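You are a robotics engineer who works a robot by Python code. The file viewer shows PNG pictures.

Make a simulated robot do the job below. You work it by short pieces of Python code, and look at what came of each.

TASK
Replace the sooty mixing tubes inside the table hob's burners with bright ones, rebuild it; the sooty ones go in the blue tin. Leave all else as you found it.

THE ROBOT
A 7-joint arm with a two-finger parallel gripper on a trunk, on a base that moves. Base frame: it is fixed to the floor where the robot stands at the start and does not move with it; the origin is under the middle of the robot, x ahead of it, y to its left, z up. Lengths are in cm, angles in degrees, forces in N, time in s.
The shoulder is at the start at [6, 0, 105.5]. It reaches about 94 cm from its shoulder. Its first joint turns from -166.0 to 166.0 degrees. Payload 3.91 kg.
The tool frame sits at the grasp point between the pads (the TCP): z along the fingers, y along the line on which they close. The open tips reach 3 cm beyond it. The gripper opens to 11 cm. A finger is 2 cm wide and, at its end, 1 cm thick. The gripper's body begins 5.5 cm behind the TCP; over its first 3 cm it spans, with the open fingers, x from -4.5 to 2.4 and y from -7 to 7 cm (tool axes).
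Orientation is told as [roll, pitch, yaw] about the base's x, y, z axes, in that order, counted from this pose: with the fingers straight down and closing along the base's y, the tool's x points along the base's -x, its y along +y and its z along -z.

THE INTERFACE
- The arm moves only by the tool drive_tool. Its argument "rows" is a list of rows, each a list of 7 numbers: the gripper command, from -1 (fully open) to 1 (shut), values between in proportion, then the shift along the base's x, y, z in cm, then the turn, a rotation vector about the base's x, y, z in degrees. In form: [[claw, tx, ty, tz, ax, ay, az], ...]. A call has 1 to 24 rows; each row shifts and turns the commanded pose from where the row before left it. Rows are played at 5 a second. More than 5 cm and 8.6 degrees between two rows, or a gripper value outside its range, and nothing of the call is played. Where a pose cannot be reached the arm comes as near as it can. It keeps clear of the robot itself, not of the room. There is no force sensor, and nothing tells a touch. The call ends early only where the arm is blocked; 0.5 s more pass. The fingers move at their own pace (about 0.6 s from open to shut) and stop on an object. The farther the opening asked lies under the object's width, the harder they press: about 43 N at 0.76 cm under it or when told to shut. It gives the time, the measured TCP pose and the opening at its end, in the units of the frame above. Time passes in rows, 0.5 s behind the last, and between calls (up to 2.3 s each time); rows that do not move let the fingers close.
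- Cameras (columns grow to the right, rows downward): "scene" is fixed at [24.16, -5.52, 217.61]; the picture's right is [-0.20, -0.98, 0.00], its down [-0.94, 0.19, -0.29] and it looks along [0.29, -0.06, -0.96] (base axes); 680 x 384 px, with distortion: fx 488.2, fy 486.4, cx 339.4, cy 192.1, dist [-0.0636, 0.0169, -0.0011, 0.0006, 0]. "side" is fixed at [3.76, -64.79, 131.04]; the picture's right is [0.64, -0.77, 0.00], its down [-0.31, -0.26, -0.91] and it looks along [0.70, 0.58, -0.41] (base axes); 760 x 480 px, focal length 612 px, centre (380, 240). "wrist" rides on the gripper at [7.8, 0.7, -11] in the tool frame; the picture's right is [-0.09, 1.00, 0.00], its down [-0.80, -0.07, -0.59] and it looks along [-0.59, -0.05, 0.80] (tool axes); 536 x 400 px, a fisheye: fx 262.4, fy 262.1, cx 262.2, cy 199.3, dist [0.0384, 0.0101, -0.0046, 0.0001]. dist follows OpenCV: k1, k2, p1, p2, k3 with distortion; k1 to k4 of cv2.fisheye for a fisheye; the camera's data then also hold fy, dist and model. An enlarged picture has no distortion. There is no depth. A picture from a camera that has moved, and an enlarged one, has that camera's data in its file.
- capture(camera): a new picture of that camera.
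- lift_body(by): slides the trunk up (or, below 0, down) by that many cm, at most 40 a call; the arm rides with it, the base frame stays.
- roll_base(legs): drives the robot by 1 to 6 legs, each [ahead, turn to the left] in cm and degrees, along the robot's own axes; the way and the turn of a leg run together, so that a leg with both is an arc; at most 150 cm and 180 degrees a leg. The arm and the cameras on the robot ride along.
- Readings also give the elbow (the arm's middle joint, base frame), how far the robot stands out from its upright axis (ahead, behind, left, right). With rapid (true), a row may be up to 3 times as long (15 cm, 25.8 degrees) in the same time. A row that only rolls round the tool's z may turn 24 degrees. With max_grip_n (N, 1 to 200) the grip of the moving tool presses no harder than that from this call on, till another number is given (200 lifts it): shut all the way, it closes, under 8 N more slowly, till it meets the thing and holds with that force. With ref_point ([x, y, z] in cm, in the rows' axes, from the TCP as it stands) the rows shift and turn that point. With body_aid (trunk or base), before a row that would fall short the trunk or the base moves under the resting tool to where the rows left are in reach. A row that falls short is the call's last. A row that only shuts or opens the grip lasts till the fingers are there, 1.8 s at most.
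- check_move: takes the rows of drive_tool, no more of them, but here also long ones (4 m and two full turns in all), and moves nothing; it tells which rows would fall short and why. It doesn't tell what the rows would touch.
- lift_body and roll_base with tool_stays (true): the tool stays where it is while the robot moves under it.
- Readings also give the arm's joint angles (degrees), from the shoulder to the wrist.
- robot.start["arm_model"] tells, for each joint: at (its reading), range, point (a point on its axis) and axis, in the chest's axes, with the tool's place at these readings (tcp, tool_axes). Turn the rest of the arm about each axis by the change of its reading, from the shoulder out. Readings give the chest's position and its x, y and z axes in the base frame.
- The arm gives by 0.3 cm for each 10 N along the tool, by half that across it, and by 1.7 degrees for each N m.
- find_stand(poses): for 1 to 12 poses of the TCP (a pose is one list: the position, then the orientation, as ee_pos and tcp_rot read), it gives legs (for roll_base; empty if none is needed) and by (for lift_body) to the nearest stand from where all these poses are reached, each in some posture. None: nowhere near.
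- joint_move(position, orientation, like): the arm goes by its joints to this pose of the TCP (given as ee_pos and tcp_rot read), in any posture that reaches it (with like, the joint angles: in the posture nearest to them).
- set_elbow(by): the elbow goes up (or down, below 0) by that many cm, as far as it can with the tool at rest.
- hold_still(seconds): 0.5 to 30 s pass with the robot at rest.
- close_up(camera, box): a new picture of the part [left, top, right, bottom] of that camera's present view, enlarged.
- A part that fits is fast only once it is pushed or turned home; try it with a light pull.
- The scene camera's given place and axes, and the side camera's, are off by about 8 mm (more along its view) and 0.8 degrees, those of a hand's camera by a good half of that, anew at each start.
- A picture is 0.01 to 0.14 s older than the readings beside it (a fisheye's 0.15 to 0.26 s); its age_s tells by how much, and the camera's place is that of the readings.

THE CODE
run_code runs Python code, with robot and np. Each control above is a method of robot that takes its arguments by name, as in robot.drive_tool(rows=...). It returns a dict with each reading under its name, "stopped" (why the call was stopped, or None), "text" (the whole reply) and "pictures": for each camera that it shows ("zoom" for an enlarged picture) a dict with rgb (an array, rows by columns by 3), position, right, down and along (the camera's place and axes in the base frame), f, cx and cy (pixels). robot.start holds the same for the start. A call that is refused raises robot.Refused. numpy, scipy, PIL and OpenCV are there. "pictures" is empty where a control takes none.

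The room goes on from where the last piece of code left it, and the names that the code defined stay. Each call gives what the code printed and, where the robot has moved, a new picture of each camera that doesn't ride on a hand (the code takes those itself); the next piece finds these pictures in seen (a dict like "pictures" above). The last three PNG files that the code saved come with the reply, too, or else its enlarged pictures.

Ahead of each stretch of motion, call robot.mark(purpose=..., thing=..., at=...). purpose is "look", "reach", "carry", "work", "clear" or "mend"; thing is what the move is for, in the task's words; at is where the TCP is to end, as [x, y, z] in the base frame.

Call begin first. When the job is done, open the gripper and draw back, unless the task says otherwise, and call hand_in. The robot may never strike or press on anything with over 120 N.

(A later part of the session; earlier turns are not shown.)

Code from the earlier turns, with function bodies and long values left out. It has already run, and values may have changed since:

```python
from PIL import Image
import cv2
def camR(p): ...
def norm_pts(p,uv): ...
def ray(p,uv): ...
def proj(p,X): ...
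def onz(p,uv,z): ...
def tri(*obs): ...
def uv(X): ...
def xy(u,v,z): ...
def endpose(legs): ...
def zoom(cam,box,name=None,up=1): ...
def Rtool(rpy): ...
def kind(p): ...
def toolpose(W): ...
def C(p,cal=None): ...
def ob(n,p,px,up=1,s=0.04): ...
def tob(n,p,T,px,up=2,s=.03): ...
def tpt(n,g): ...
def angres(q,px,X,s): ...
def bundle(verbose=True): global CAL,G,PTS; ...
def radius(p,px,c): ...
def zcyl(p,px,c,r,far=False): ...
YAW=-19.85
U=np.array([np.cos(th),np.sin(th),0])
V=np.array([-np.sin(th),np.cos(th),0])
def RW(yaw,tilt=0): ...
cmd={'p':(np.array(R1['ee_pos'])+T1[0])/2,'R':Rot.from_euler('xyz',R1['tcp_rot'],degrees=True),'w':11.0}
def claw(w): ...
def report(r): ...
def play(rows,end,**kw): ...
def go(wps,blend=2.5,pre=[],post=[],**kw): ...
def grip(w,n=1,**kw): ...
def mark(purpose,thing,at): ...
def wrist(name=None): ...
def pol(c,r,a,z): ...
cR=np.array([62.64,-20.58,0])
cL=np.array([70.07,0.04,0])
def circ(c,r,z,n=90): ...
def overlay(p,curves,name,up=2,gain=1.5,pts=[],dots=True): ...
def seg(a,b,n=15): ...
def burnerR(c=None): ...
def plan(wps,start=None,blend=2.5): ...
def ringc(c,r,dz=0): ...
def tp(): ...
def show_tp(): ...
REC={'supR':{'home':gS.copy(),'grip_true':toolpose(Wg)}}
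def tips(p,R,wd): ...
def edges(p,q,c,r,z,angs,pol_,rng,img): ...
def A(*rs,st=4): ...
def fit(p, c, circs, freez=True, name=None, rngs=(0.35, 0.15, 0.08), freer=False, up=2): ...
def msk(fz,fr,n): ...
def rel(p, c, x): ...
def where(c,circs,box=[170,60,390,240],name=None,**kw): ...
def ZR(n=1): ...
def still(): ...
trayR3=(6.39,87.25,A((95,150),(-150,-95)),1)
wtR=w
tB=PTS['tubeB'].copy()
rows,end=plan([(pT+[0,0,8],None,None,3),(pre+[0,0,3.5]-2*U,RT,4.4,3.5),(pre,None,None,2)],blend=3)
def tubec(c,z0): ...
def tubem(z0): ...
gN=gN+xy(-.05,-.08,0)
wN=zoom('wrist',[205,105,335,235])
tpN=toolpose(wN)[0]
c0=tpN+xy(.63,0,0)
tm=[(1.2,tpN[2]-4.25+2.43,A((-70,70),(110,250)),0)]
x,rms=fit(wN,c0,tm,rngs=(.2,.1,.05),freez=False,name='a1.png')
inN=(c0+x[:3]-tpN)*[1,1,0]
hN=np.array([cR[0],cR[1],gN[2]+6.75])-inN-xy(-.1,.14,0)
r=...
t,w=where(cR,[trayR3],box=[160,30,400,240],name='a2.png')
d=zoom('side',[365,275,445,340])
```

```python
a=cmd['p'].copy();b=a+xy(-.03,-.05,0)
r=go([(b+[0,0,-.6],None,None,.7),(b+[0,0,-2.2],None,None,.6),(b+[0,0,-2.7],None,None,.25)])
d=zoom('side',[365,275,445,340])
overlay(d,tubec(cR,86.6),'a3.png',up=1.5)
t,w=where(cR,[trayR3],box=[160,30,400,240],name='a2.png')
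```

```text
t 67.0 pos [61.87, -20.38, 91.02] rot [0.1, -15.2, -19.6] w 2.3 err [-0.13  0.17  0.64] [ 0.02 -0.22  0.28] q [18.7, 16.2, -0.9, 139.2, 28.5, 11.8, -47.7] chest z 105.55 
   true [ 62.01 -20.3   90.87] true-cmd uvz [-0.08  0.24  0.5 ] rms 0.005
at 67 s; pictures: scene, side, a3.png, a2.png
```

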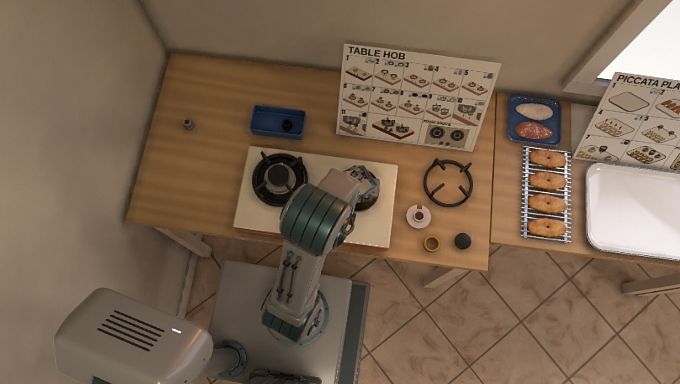

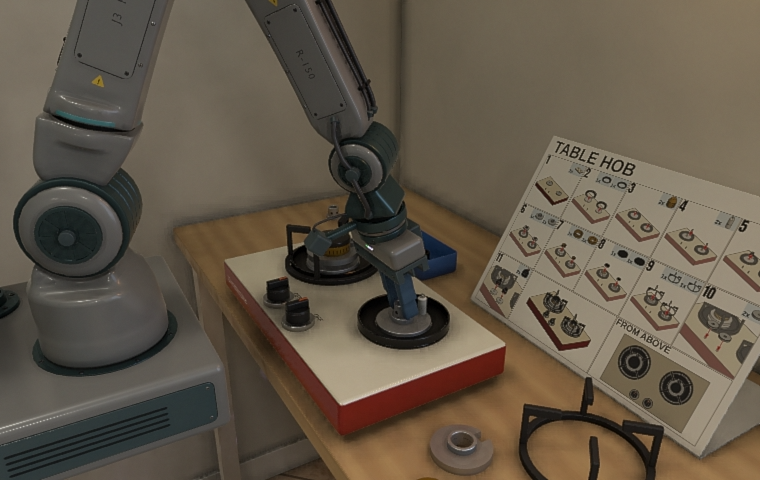

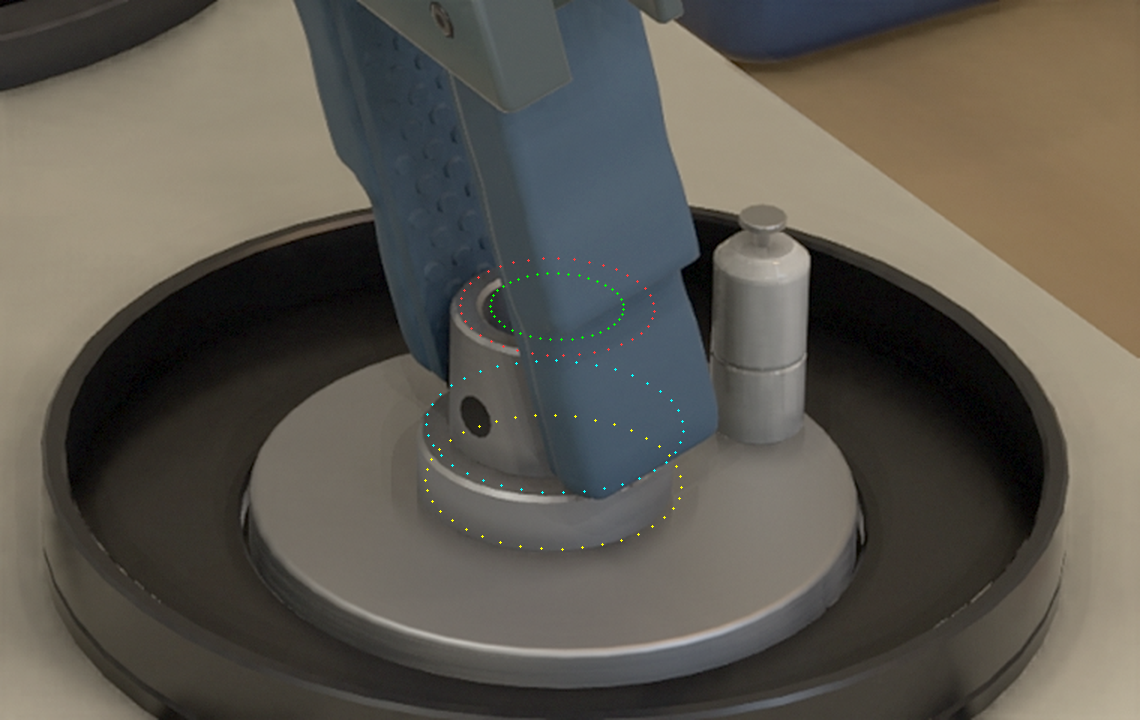

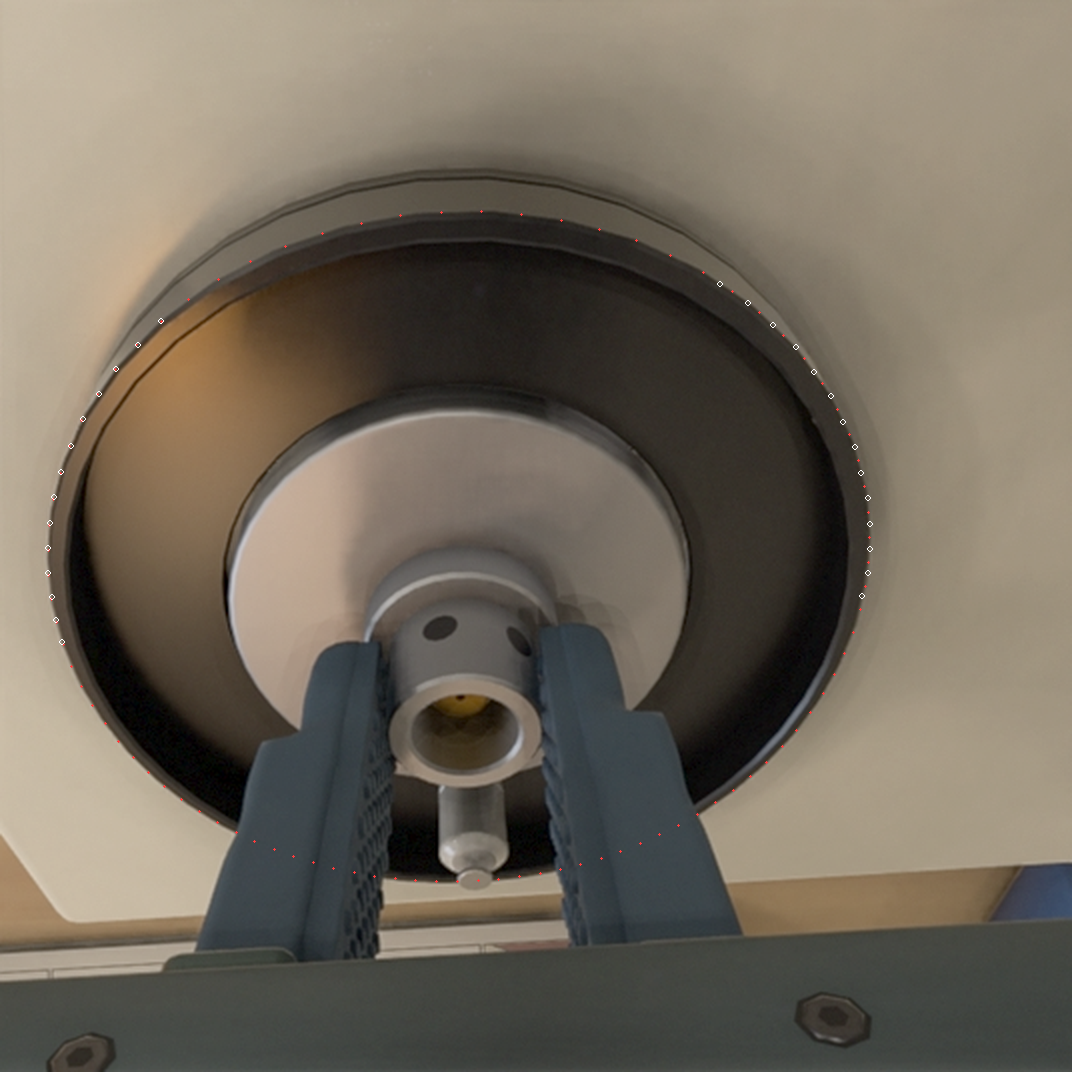

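```python
mark('clear','bright mixing tube in the right burner',cmd['p']+[0,0,6])
a=cmd['p']+xy(.07,-.07,.27)
r=go([(a,None,None,.3)],post=[[claw(4.0),0,0,0,0,0,0]]);cmd['w']=4.0
BIAS=xy(-.07,.14,.1)
gSL=pol(cL,7.0,YAW-135,91.3)-BIAS*[1,1,0]
mark('reach','left pan support',gSL)
r=go([(a+[0,0,8]-U,None,None,3.5),(gSL+[0,0,8.5]-5*V,RW(YAW+38,2),3.6,4),(gSL+[0,0,5],RW(YAW+45),None,2)],blend=3)
still()
def burnerL(c=None):
    c=cL if c is None else c
    return [circ(c,3.0,90.65),circ(c,2.92,88.45),circ(c,4.2,88.42),circ(c,4.4,86.55),circ(c,7.98,86.6),circ(c,7.98,85.8)]
armsL=[seg(pol(cL,3.9,YAW+a,91.87),pol(cL,7.9,YAW+a,91.87)) for a in (45,135,-45,-135)]
w=zoom('wrist',[170,70,390,240]);overlay(w,burnerL()+armsL,'a1.png')
d=zoom('side',[365,275,445,340]);overlay(d,tubec(cR,86.6),'a3.png',up=1.5)
ringL=(7.98,85.8,A((185,265)),1);ringL2=(7.98,86.6,A((135,170),(280,315)),1)
x,rms=fit(w,cL,[ringL,ringL2,(3.0,90.6,A((-10,30),(60,100)),0)],name='a2.png');print(x,rms,uv(rel(w,cL,x)-cmd['p']))
```

```text
t 67.7 pos [62.06, -20.6, 90.73] rot [0.0, -14.8, -19.7] w 4.02 err [0.02 0.04 0.08] [0.07 0.19 0.15] q [17.6, 16.5, -2.0, 138.7, 27.6, 12.3, -46.8] chest z 105.51 
t 70.8 pos [63.51, -2.89, 96.5] rot [0.0, -0.1, 25.0] w 3.7 err [-0.24  0.2   0.2 ] [ 0.04 -0.09 -0.15] q [-7.3, 6.2, 4.3, 137.3, -0.5, 36.5, -33.9] chest z 105.52 
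[ 0.081  0.101 -0.047  0.     0.     0.   ] 0.005311396121569187 [-0.245  0.038 -0.039]
at 71 s; pictures: scene, side, a1.png, a3.png, a2.png
```

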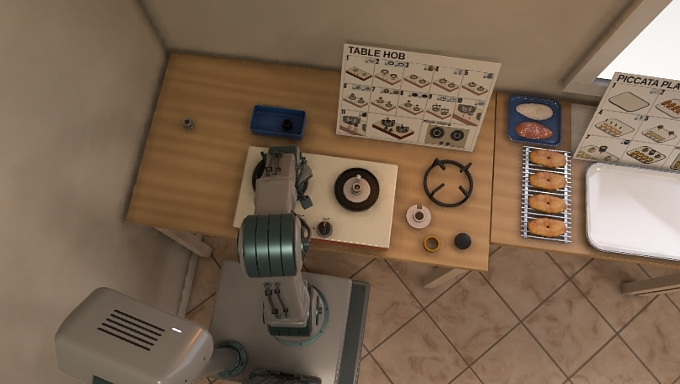

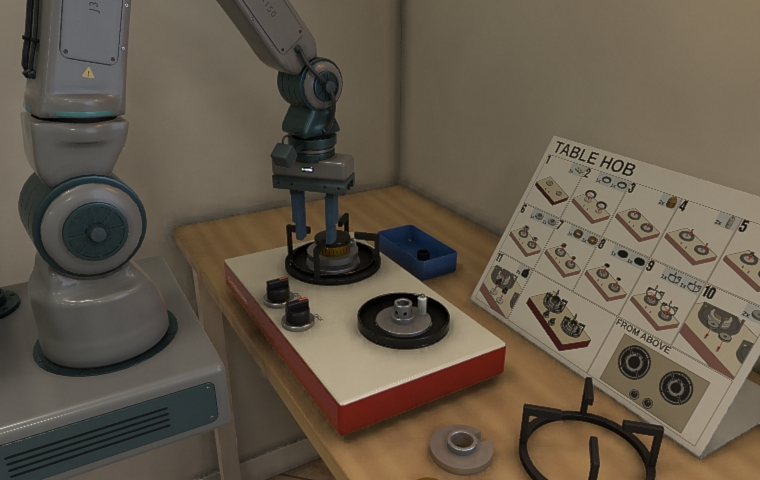

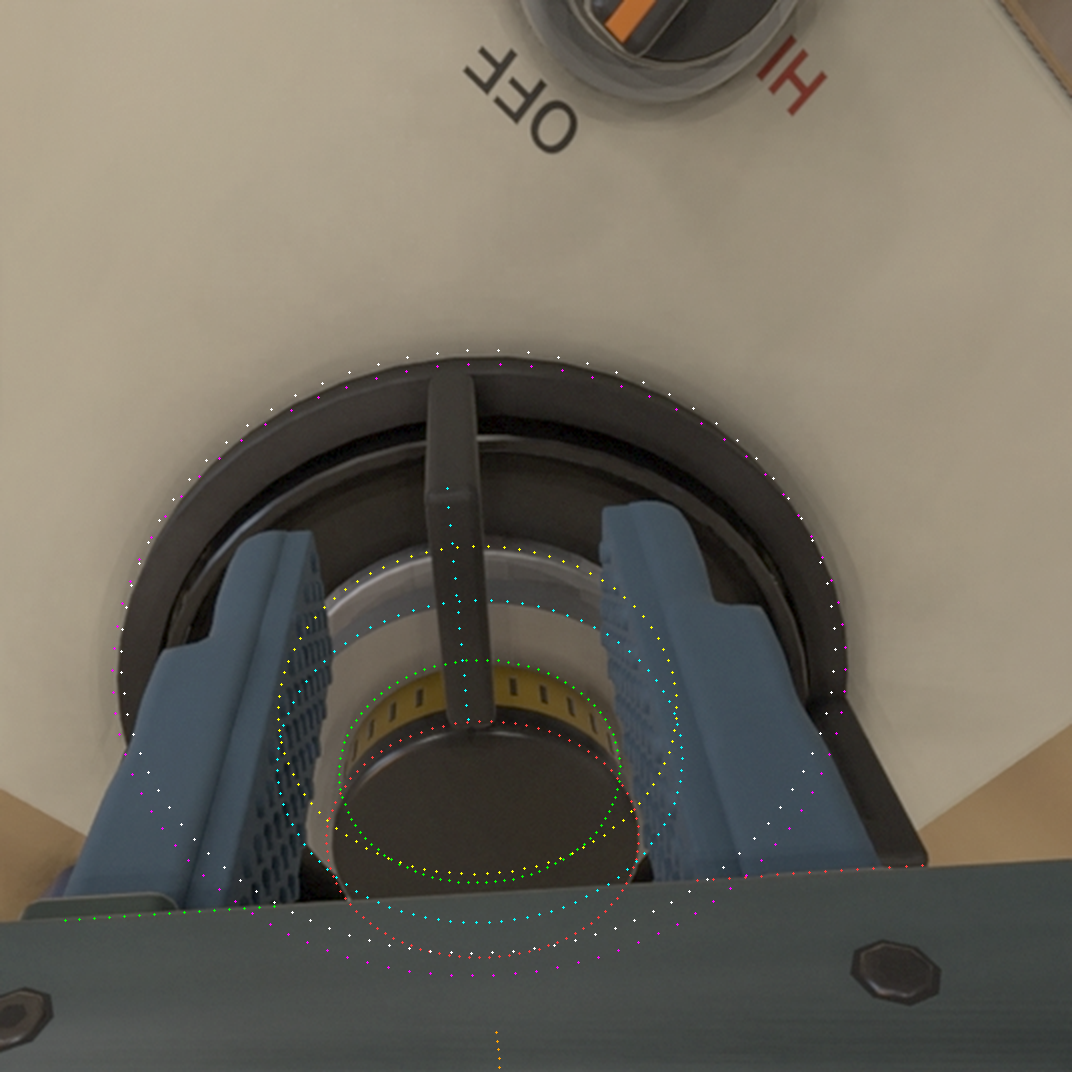

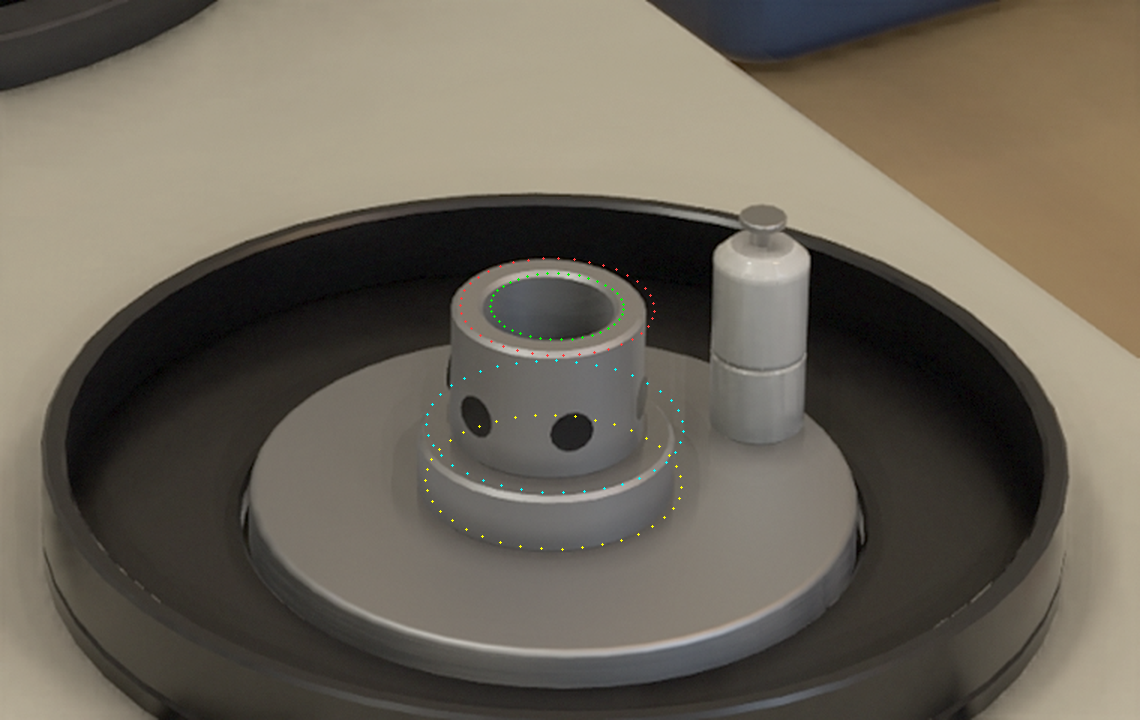

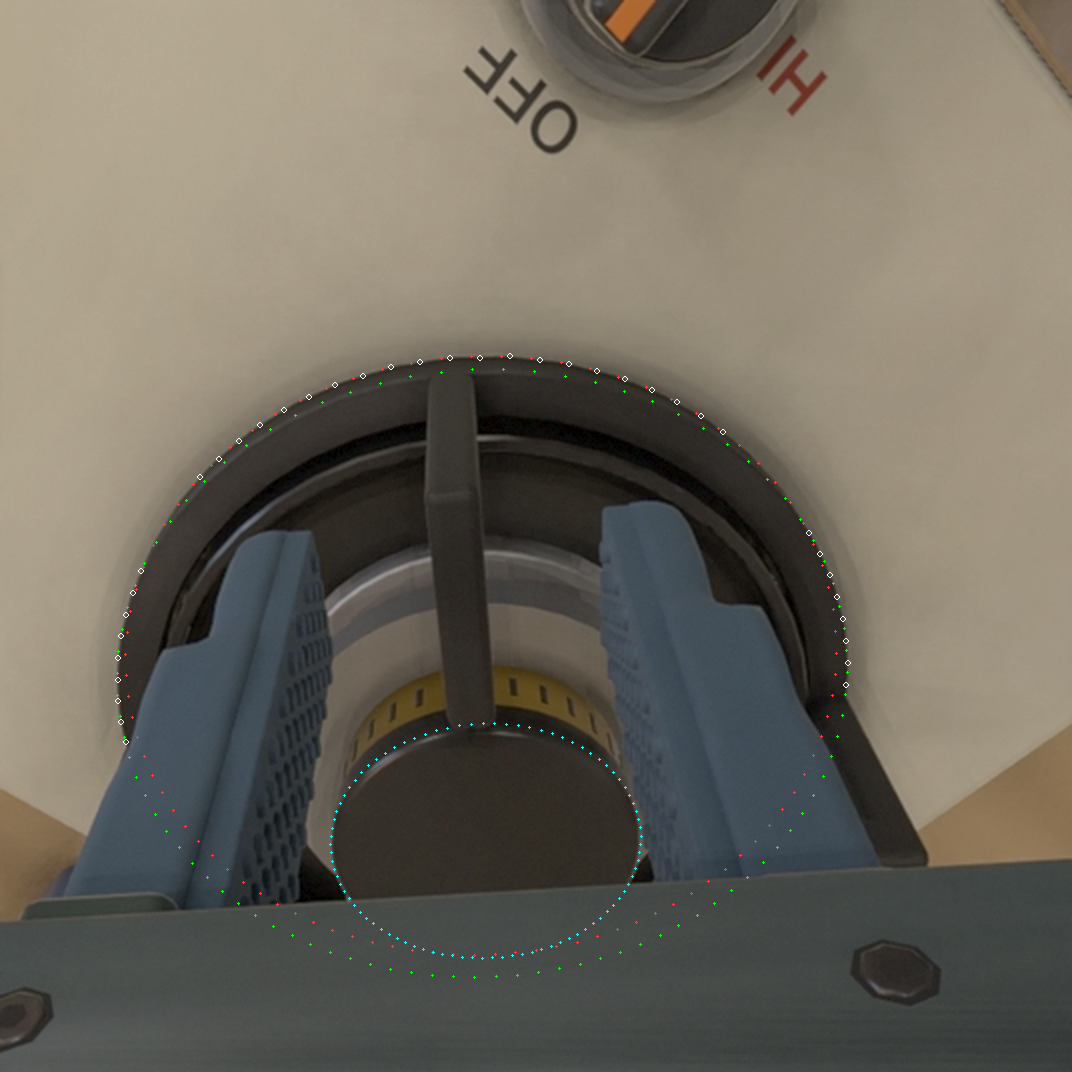

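```python
gSL=gSL+xy(.13,.06,0)
r=go([(gSL,None,None,3)])
r=grip(0,max_grip_n=200)
ringm=lambda r_,dz=0:[(r_,85.8+dz,A((185,217),(233,265)),1),(r_,86.6+dz,A((145,170),(280,305)),1)]
w=zoom('wrist',[160,50,400,250]);x,rms=fit(w,cL,ringm(7.98),name='a1.png');t=rel(w,cL,x);print(t,uv(t-cmd['p']),rms)
REC['supL']={'home':gSL.copy(),'true':t,'pic':w}
d0=zoom('side',[275,205,395,290])
offSL=(gSL-cL)*[1,1,0];pSL=xy(60.5,57,gSL[2]-6.05)+offSL;REC['supL']['lay']=pSL
mark('carry','left pan support',pSL)
r=go([(gSL+[0,0,.25],None,None,.3)])
d1=zoom('side',[275,205,395,290])
def flow(a,b,box):
    l,t_,r_,b_=box;g=lambda p:p['rgb'][t_:b_,l:r_].astype('float32').mean(2)
    A_,B_=g(a),g(b);M=np.eye(2,3,dtype='float32')
    try: cc,M=cv2.findTransformECC(A_,B_,M,cv2.MOTION_TRANSLATION,(3,100,1e-5),None,3)
    except Exception as e: return None
    return M[:,2].round(2),round(cc,3)
print('ring px',flow(d0,d1,(130,370,240,445)),'px per cm',d0['f']/101)
Image.fromarray(np.vstack([d0['rgb'],d1['rgb']])).save('a2.png')
```

```text
t 72.4 pos [64.1, -3.11, 91.49] rot [0.2, -0.1, 25.1] w 3.7 err [ 0.21 -0.03  0.19] [ 0.22 -0.01 -0.05] q [-7.6, 14.2, 4.0, 138.9, -1.7, 27.0, -32.8] chest z 105.52 
t 73.2 pos [63.85, -2.96, 91.38] rot [0.0, -0.1, 25.1] w 0.78 err [-0.04  0.12  0.08] [ 0.04 -0.09 -0.05] q [-7.8, 14.1, 3.9, 139.2, -1.9, 26.8, -32.5] chest z 105.52 
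[63.865 -2.905 91.258] [-0.087  0.153 -0.042] 0.005890360590066932
t 74.3 pos [63.83, -2.94, 91.7] rot [0.1, 0.4, 25.1] w 0.77 err [-0.06  0.14  0.15] [-0.08  0.4  -0.05] q [-8.1, 13.7, 3.8, 138.8, -2.1, 28.0, -32.1] chest z 105.52 
ring px (array([-2.16, -2.49], dtype=float32), 0.972) px per cm 34.22673267326733
at 74 s; pictures: scene, side, a1.png, a2.png
```

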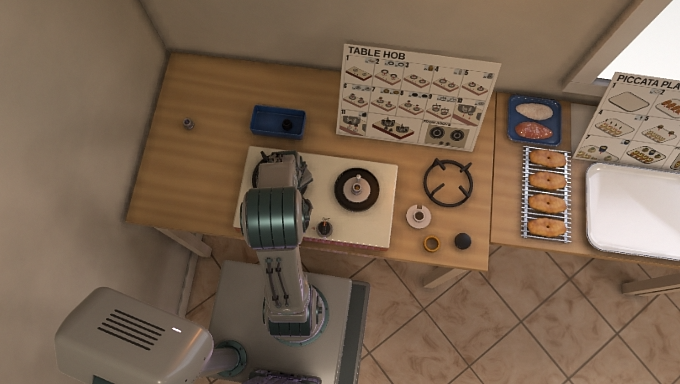

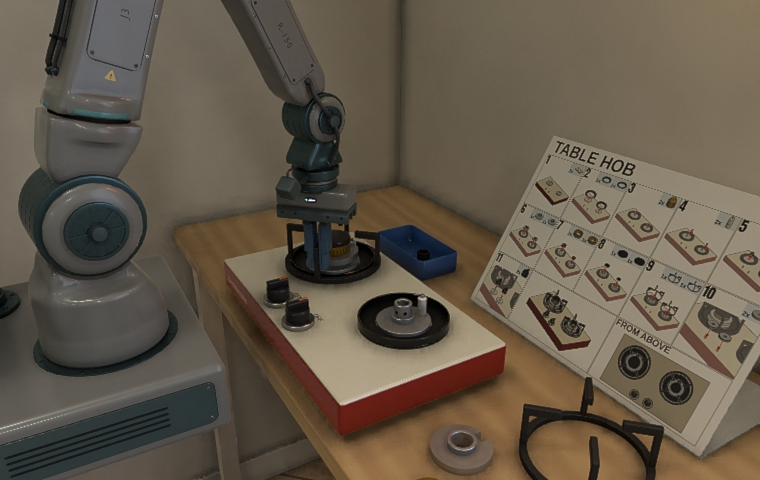

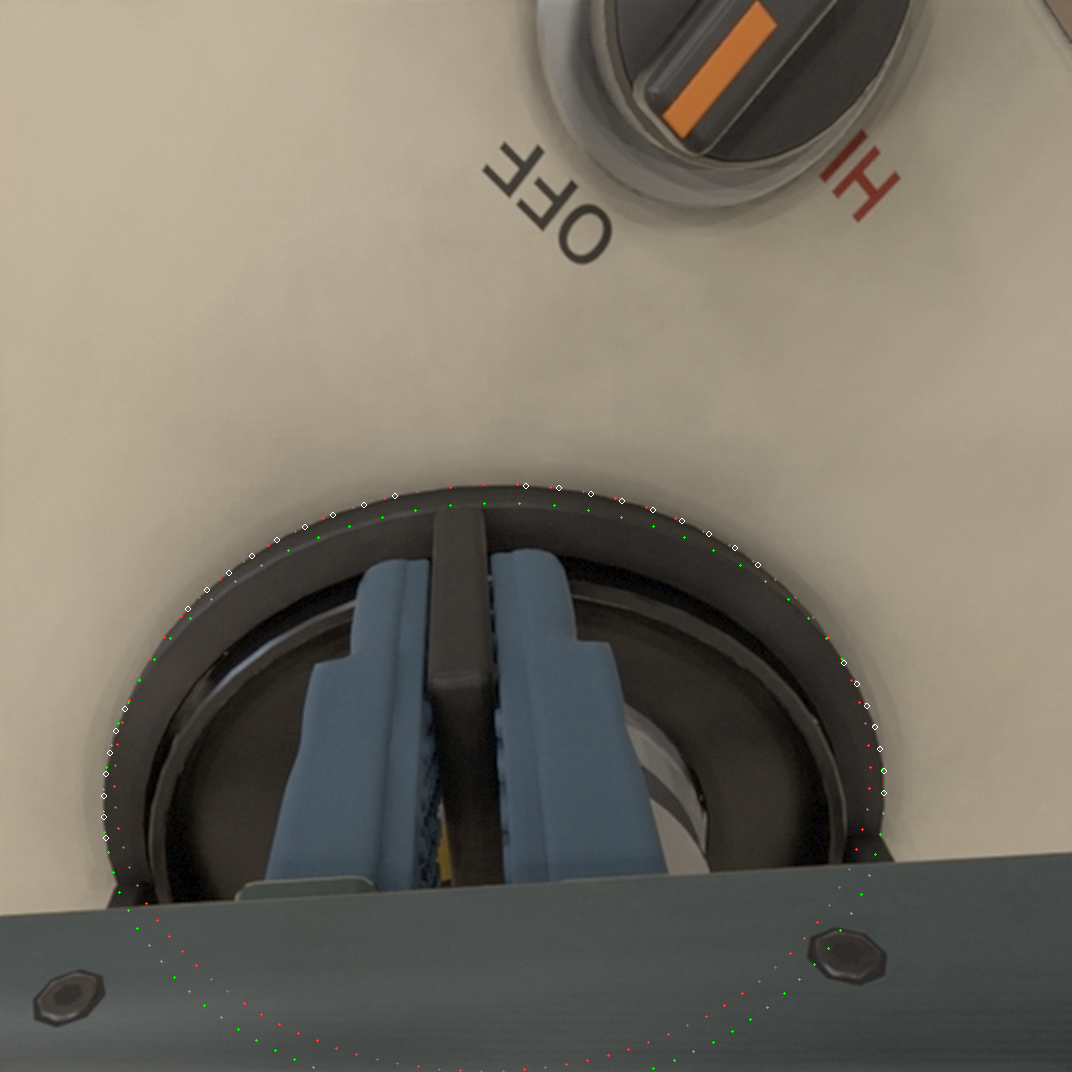

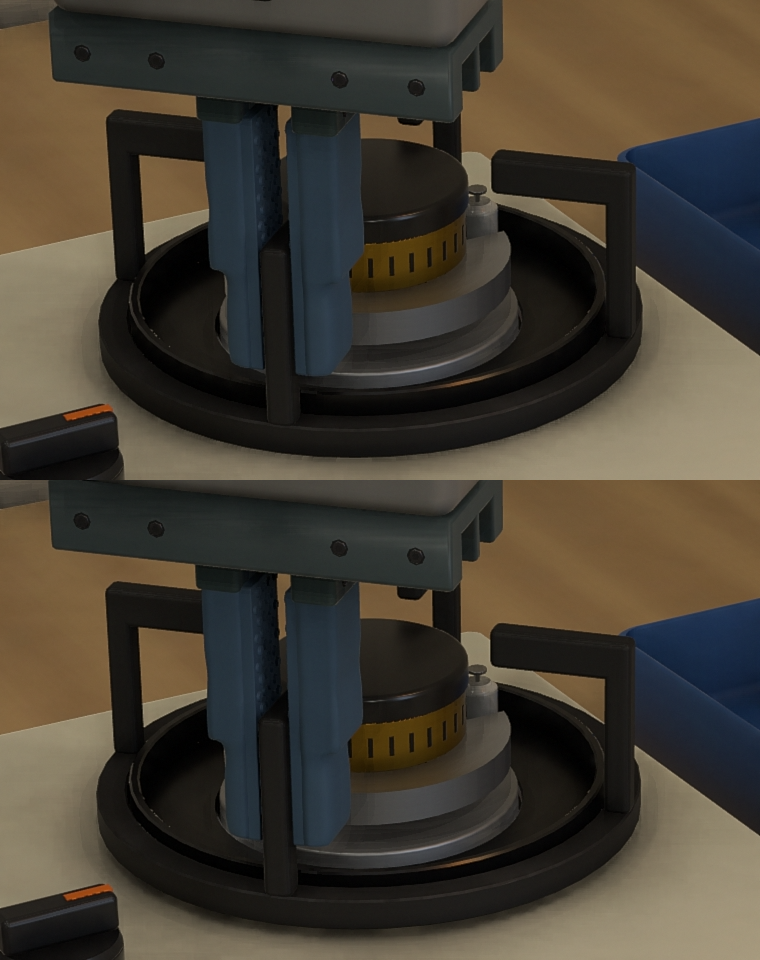

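```python
r=go([(gSL+[0,0,2],None,None,1),(gSL+[0,0,8],None,None,3),(pSL+[0,0,13.5],None,None,4),(pSL+[0,0,1.2],None,None,3.5),(pSL,None,None,.6)],blend=3)
w=zoom('wrist',[160,50,400,250],'a1.png',1.5);print(toolpose(w)[0]-cmd['p'])
```

```text
t 79.0 pos [69.85, 30.15, 85.46] rot [0.2, 0.1, 25.0] w 0.77 err [-0.23  0.2   0.21] [ 0.14  0.18 -0.15] q [-47.0, 36.9, 12.8, 112.5, -14.1, 32.1, 23.6] chest z 105.56 
[-0.042  0.206 -0.003]
at 79 s; pictures: scene, side, a1.png
```

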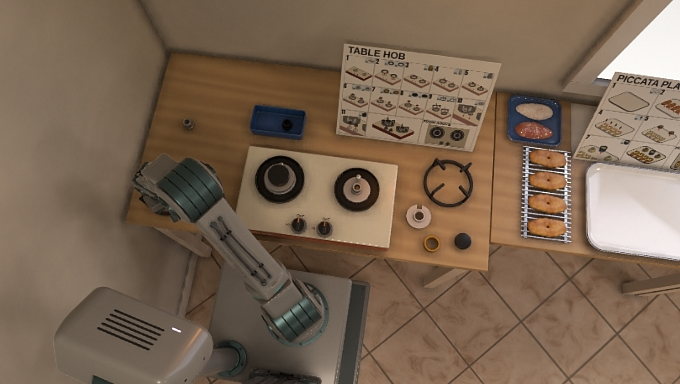

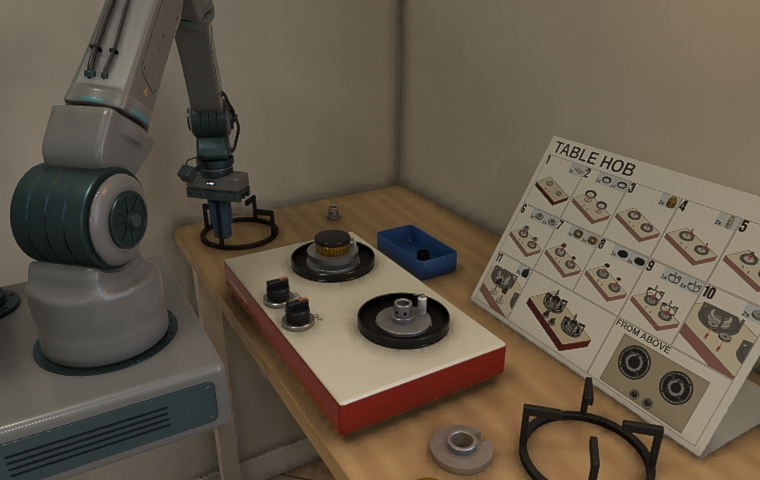

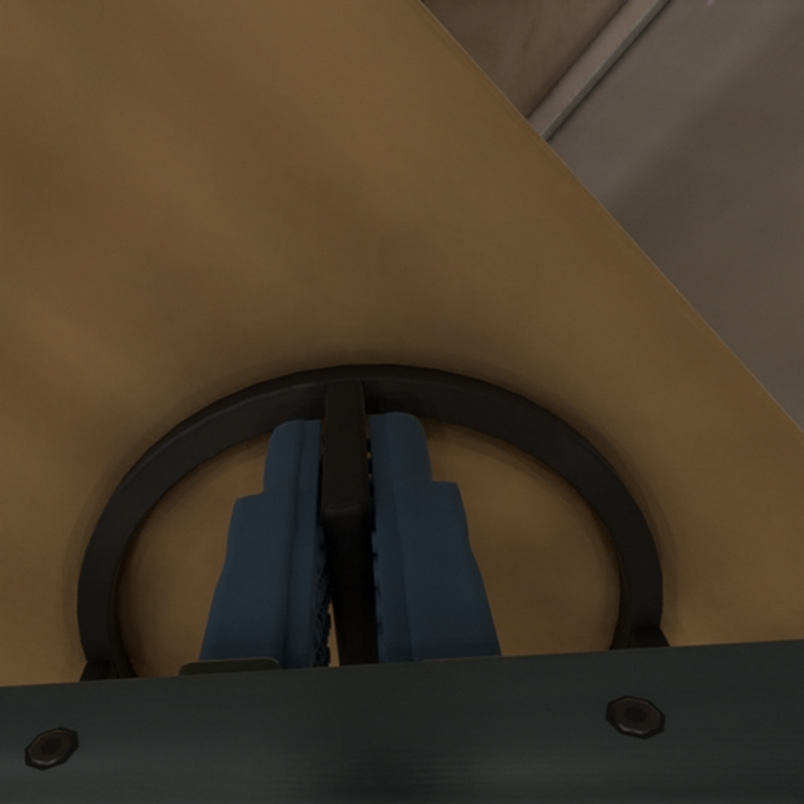

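```python
mark('clear','left pan support',pSL+[0,0,6])
r=grip(3.6)
REC['supL']['laypic']=zoom('wrist',[160,50,400,250])
BIAS=xy(-.08,.13,.1)
gC=np.array([cL[0],cL[1],93.05])-BIAS
mark('reach','left burner cap',gC)
r=go([(pSL+[0,0,7],None,3.6,3.5),(pSL+(gC-pSL)*[.25,.25,0]+[0,0,12.5],RW(YAW+33),5,4),(gC+[0,0,4.5],RW(YAW),8,4),(gC,None,None,1.5)],blend=3)
still()
trayL=(6.95,87.25,A((95,150),(-150,-95)),1)
BX=[150,40,410,250]
t,w=where(cL,[trayL],box=BX,name='a1.png')
x,rms=fit(w,cL,[trayL,(4.2,88.42,A((50,125),(-125,-50)),-1),(3.0,90.6,A((-80,-15),(15,80)),0)],freez=False,freer=True);print(x,rms,uv(rel(w,cL,x)-cmd['p']))
d=zoom('side',[275,205,395,290]);overlay(d,burnerL()[:4],'a2.png',up=1.5,pts=tips(t,cmd['R'],r['grip_width']))
```

```text
t 80.2 pos [69.81, 30.11, 85.4] rot [0.2, 0.2, 25.1] w 3.57 err [-0.27  0.16  0.15] [ 0.1   0.27 -0.05] q [-46.8, 37.0, 12.8, 112.5, -14.1, 32.1, 23.4] chest z 105.56 
t 83.8 pos [69.83, -0.21, 92.84] rot [0.4, -0.2, -19.9] w 8.02 err [-0.27 -0.1  -0.11] [ 0.31 -0.32 -0.05] q [-16.5, 17.7, 0.5, 128.8, 0.3, 33.2, 16.1] chest z 105.56 
   true [69.94 -0.1  92.82] true-cmd uvz [-0.15 -0.05 -0.13] rms 0.005
[ 0.07  -0.132 -0.     0.03   0.     0.071] 0.0055851881115942005 [-0.188 -0.05  -0.075]
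at 84 s; pictures: scene, side, a1.png, a2.png
```

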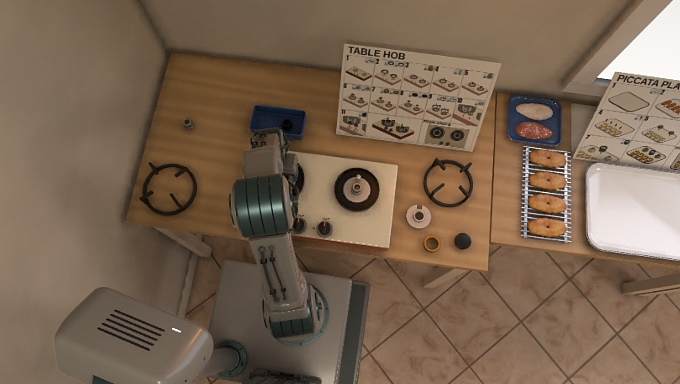

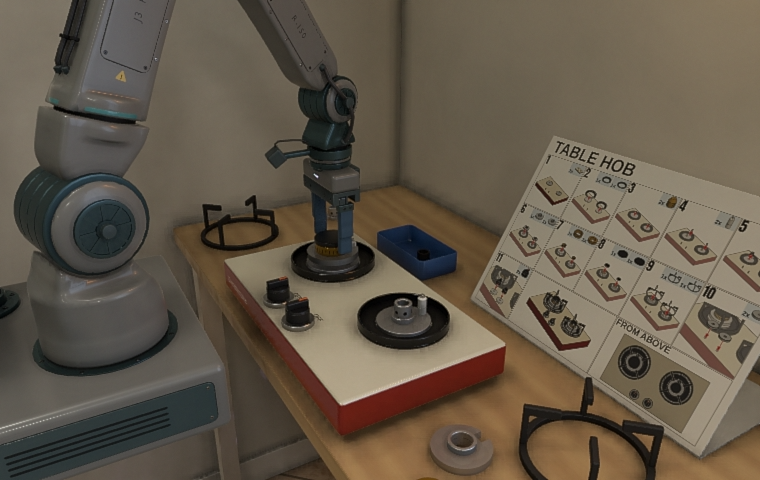

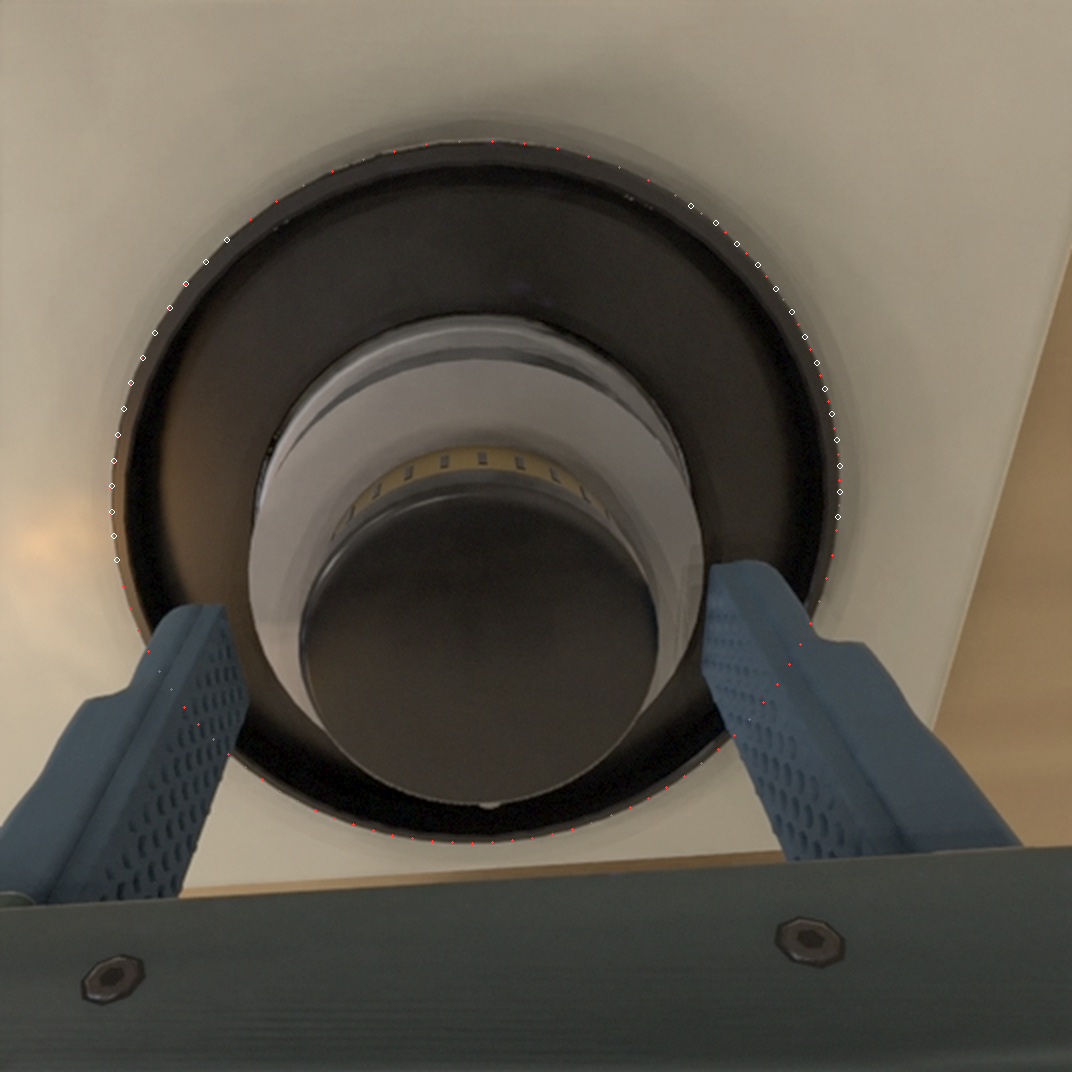

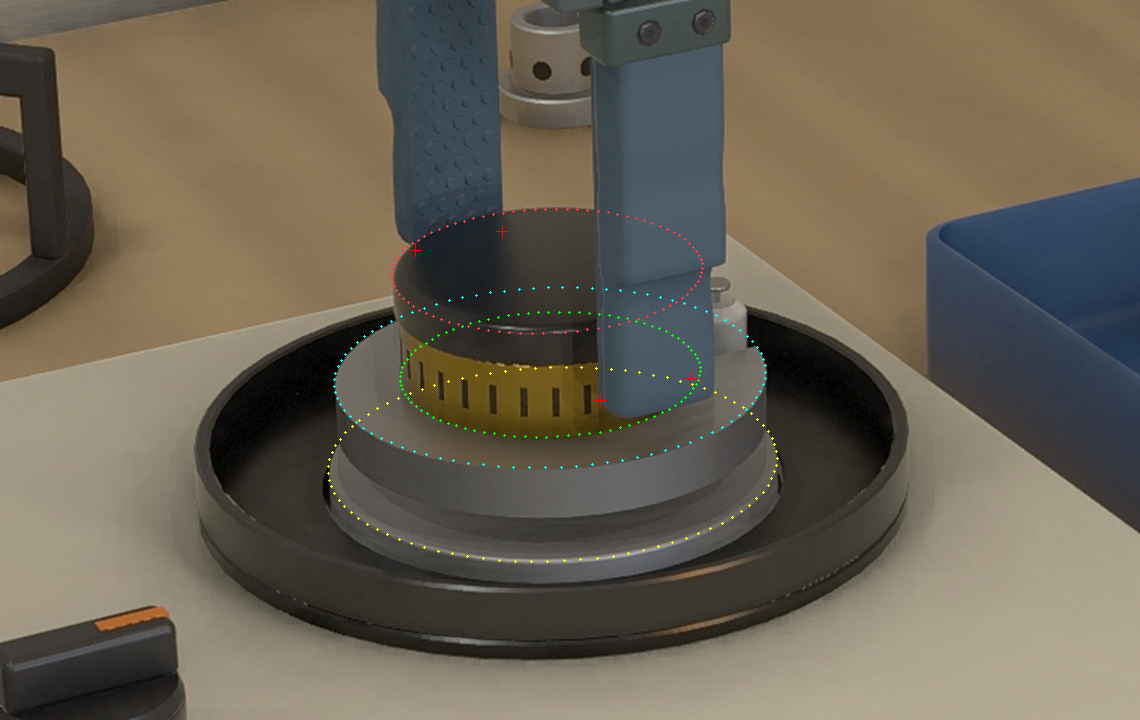

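```python
trayL=(6.98,87.25,A((95,150),(-150,-95)),1)
gC=gC+xy(.1,.17,.17)
r=go([(gC,None,7.2,.4)],post=[[1,0,0,0,0,0,0]],max_grip_n=18);cmd['w']=0
t,w=where(cL,[trayL],box=BX,name='a1.png')
REC['capL']={'home':gC.copy(),'true':t,'pic':w,'w':r['grip_width']}
pC=xy(55.5,42.3,gC[2]-9.5);REC['capL']['lay']=pC
mark('carry','left burner cap',pC)
d0=zoom('side',[300,220,370,275])
r=go([(gC+[0,0,.25],None,None,.3)])
d1=zoom('side',[300,220,370,275])
Image.fromarray(np.vstack([d0['rgb'],d1['rgb']])).save('a2.png')
```

```text
t 86.2 pos [70.01, -0.06, 93.33] rot [0.3, 0.3, -19.9] w 5.95 err [-0.24 -0.08  0.21] [ 0.38  0.18 -0.05] q [-16.6, 17.6, 0.6, 128.3, 0.3, 34.1, 16.2] chest z 105.56 
   true [70.04  0.03 93.15] true-cmd uvz [-0.2  -0.06  0.03] rms 0.004
t 86.7 pos [70.07, 0.11, 93.44] rot [0.3, 0.3, -20.0] w 5.95 err [-0.18  0.09  0.07] [ 0.38  0.18 -0.15] q [-16.8, 17.3, 0.6, 128.2, 0.2, 34.7, 16.4] chest z 105.56
at 87 s; pictures: scene, side, a1.png, a2.png
```

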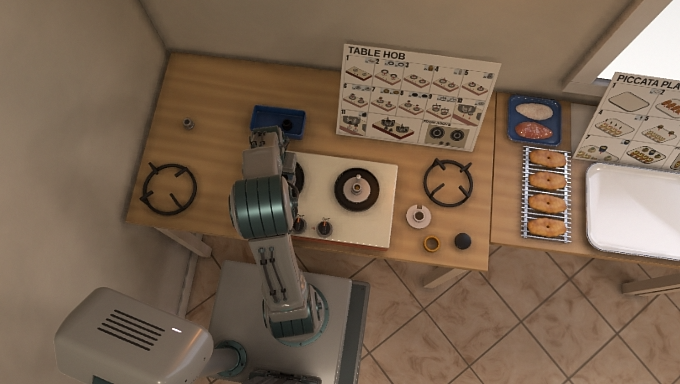

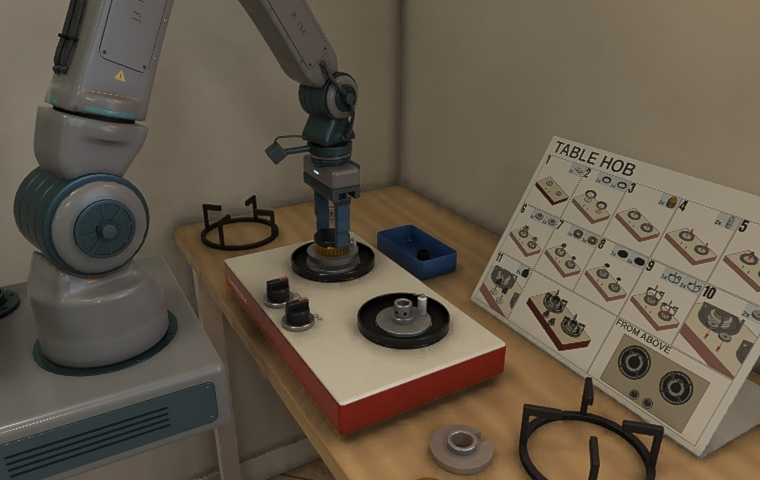

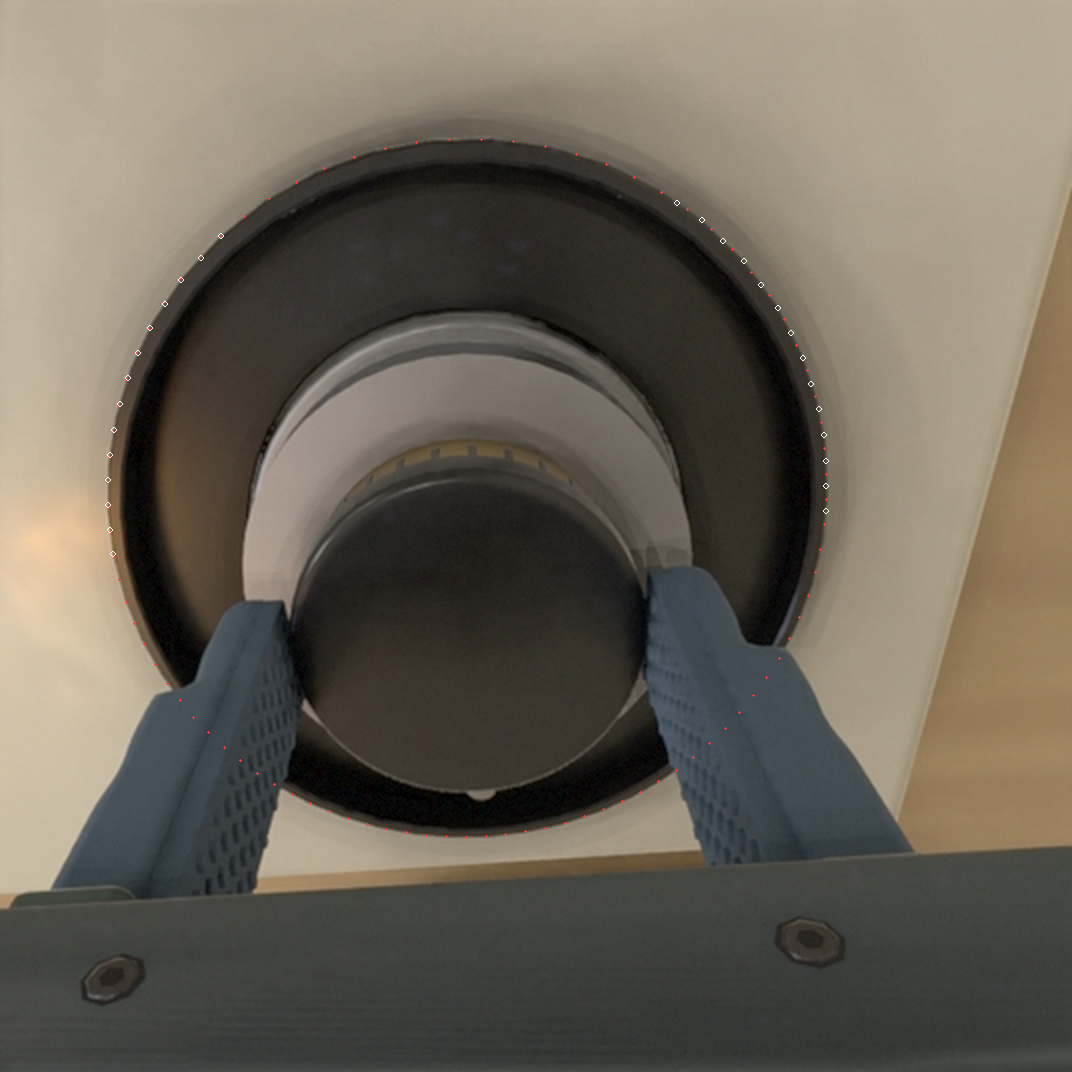

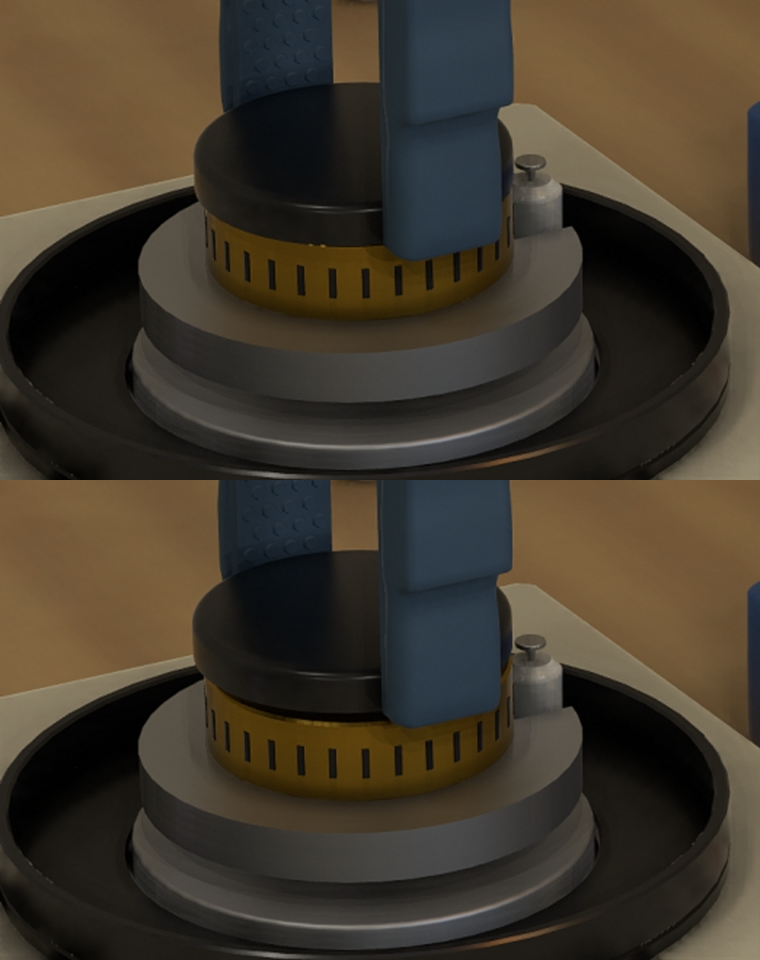

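```python
pC=xy(55.5,42.3,gC[2]-9.55);REC['capL']['lay']=pC
r=go([(gC+[0,0,1.5],None,None,1.2),(gC+[0,0,3.5],None,None,2.5),(pC+[0,0,12],None,None,4),(pC+[0,0,1],None,None,3),(pC,None,None,.6)],blend=3)
mark('clear','left burner cap',pC+[0,0,5])
r=grip(8.0)
REC['capL']['laypic']=zoom('wrist',BX,'a2.png',1.5)
BIAS=xy(-.15,-.03,-.05)
gK=np.array([cL[0],cL[1],91.85])-BIAS
mark('reach','left burner crown',gK)
r=go([(pC+[0,0,12],None,None,3.5),(gK+[0,0,4.5],None,7.8,4),(gK,None,None,1.5)],blend=3)
still()
t,w=where(cL,[trayL],box=BX,name='a1.png');print(uv(t-cL))
```

```text
t 90.0 pos [66.45, 21.16, 83.75] rot [0.3, 0.3, -20.0] w 5.95 err [-0.12  0.22  0.18] [ 0.38  0.18 -0.15] q [-44.7, 32.1, 5.6, 127.5, -7.5, 20.6, 55.8] chest z 105.56 
t 90.5 pos [66.45, 21.17, 83.8] rot [0.3, 0.3, -20.0] w 8.04 err [-0.12  0.23  0.23] [ 0.38  0.18 -0.15] q [-44.8, 32.1, 5.5, 127.5, -7.5, 20.6, 55.8] chest z 105.56 
t 93.7 pos [70.2, 0.21, 92.06] rot [0.3, 0.1, -19.9] w 7.77 err [-0.02  0.19  0.16] [ 0.32 -0.01 -0.05] q [-16.4, 19.2, 1.4, 128.4, -0.2, 32.4, 17.1] chest z 105.56 
   true [70.22  0.31 92.03] true-cmd uvz [-0.1   0.27  0.13] rms 0.006
[ 0.047  0.305 92.034]
at 94 s; pictures: scene, side, a2.png, a1.png
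```

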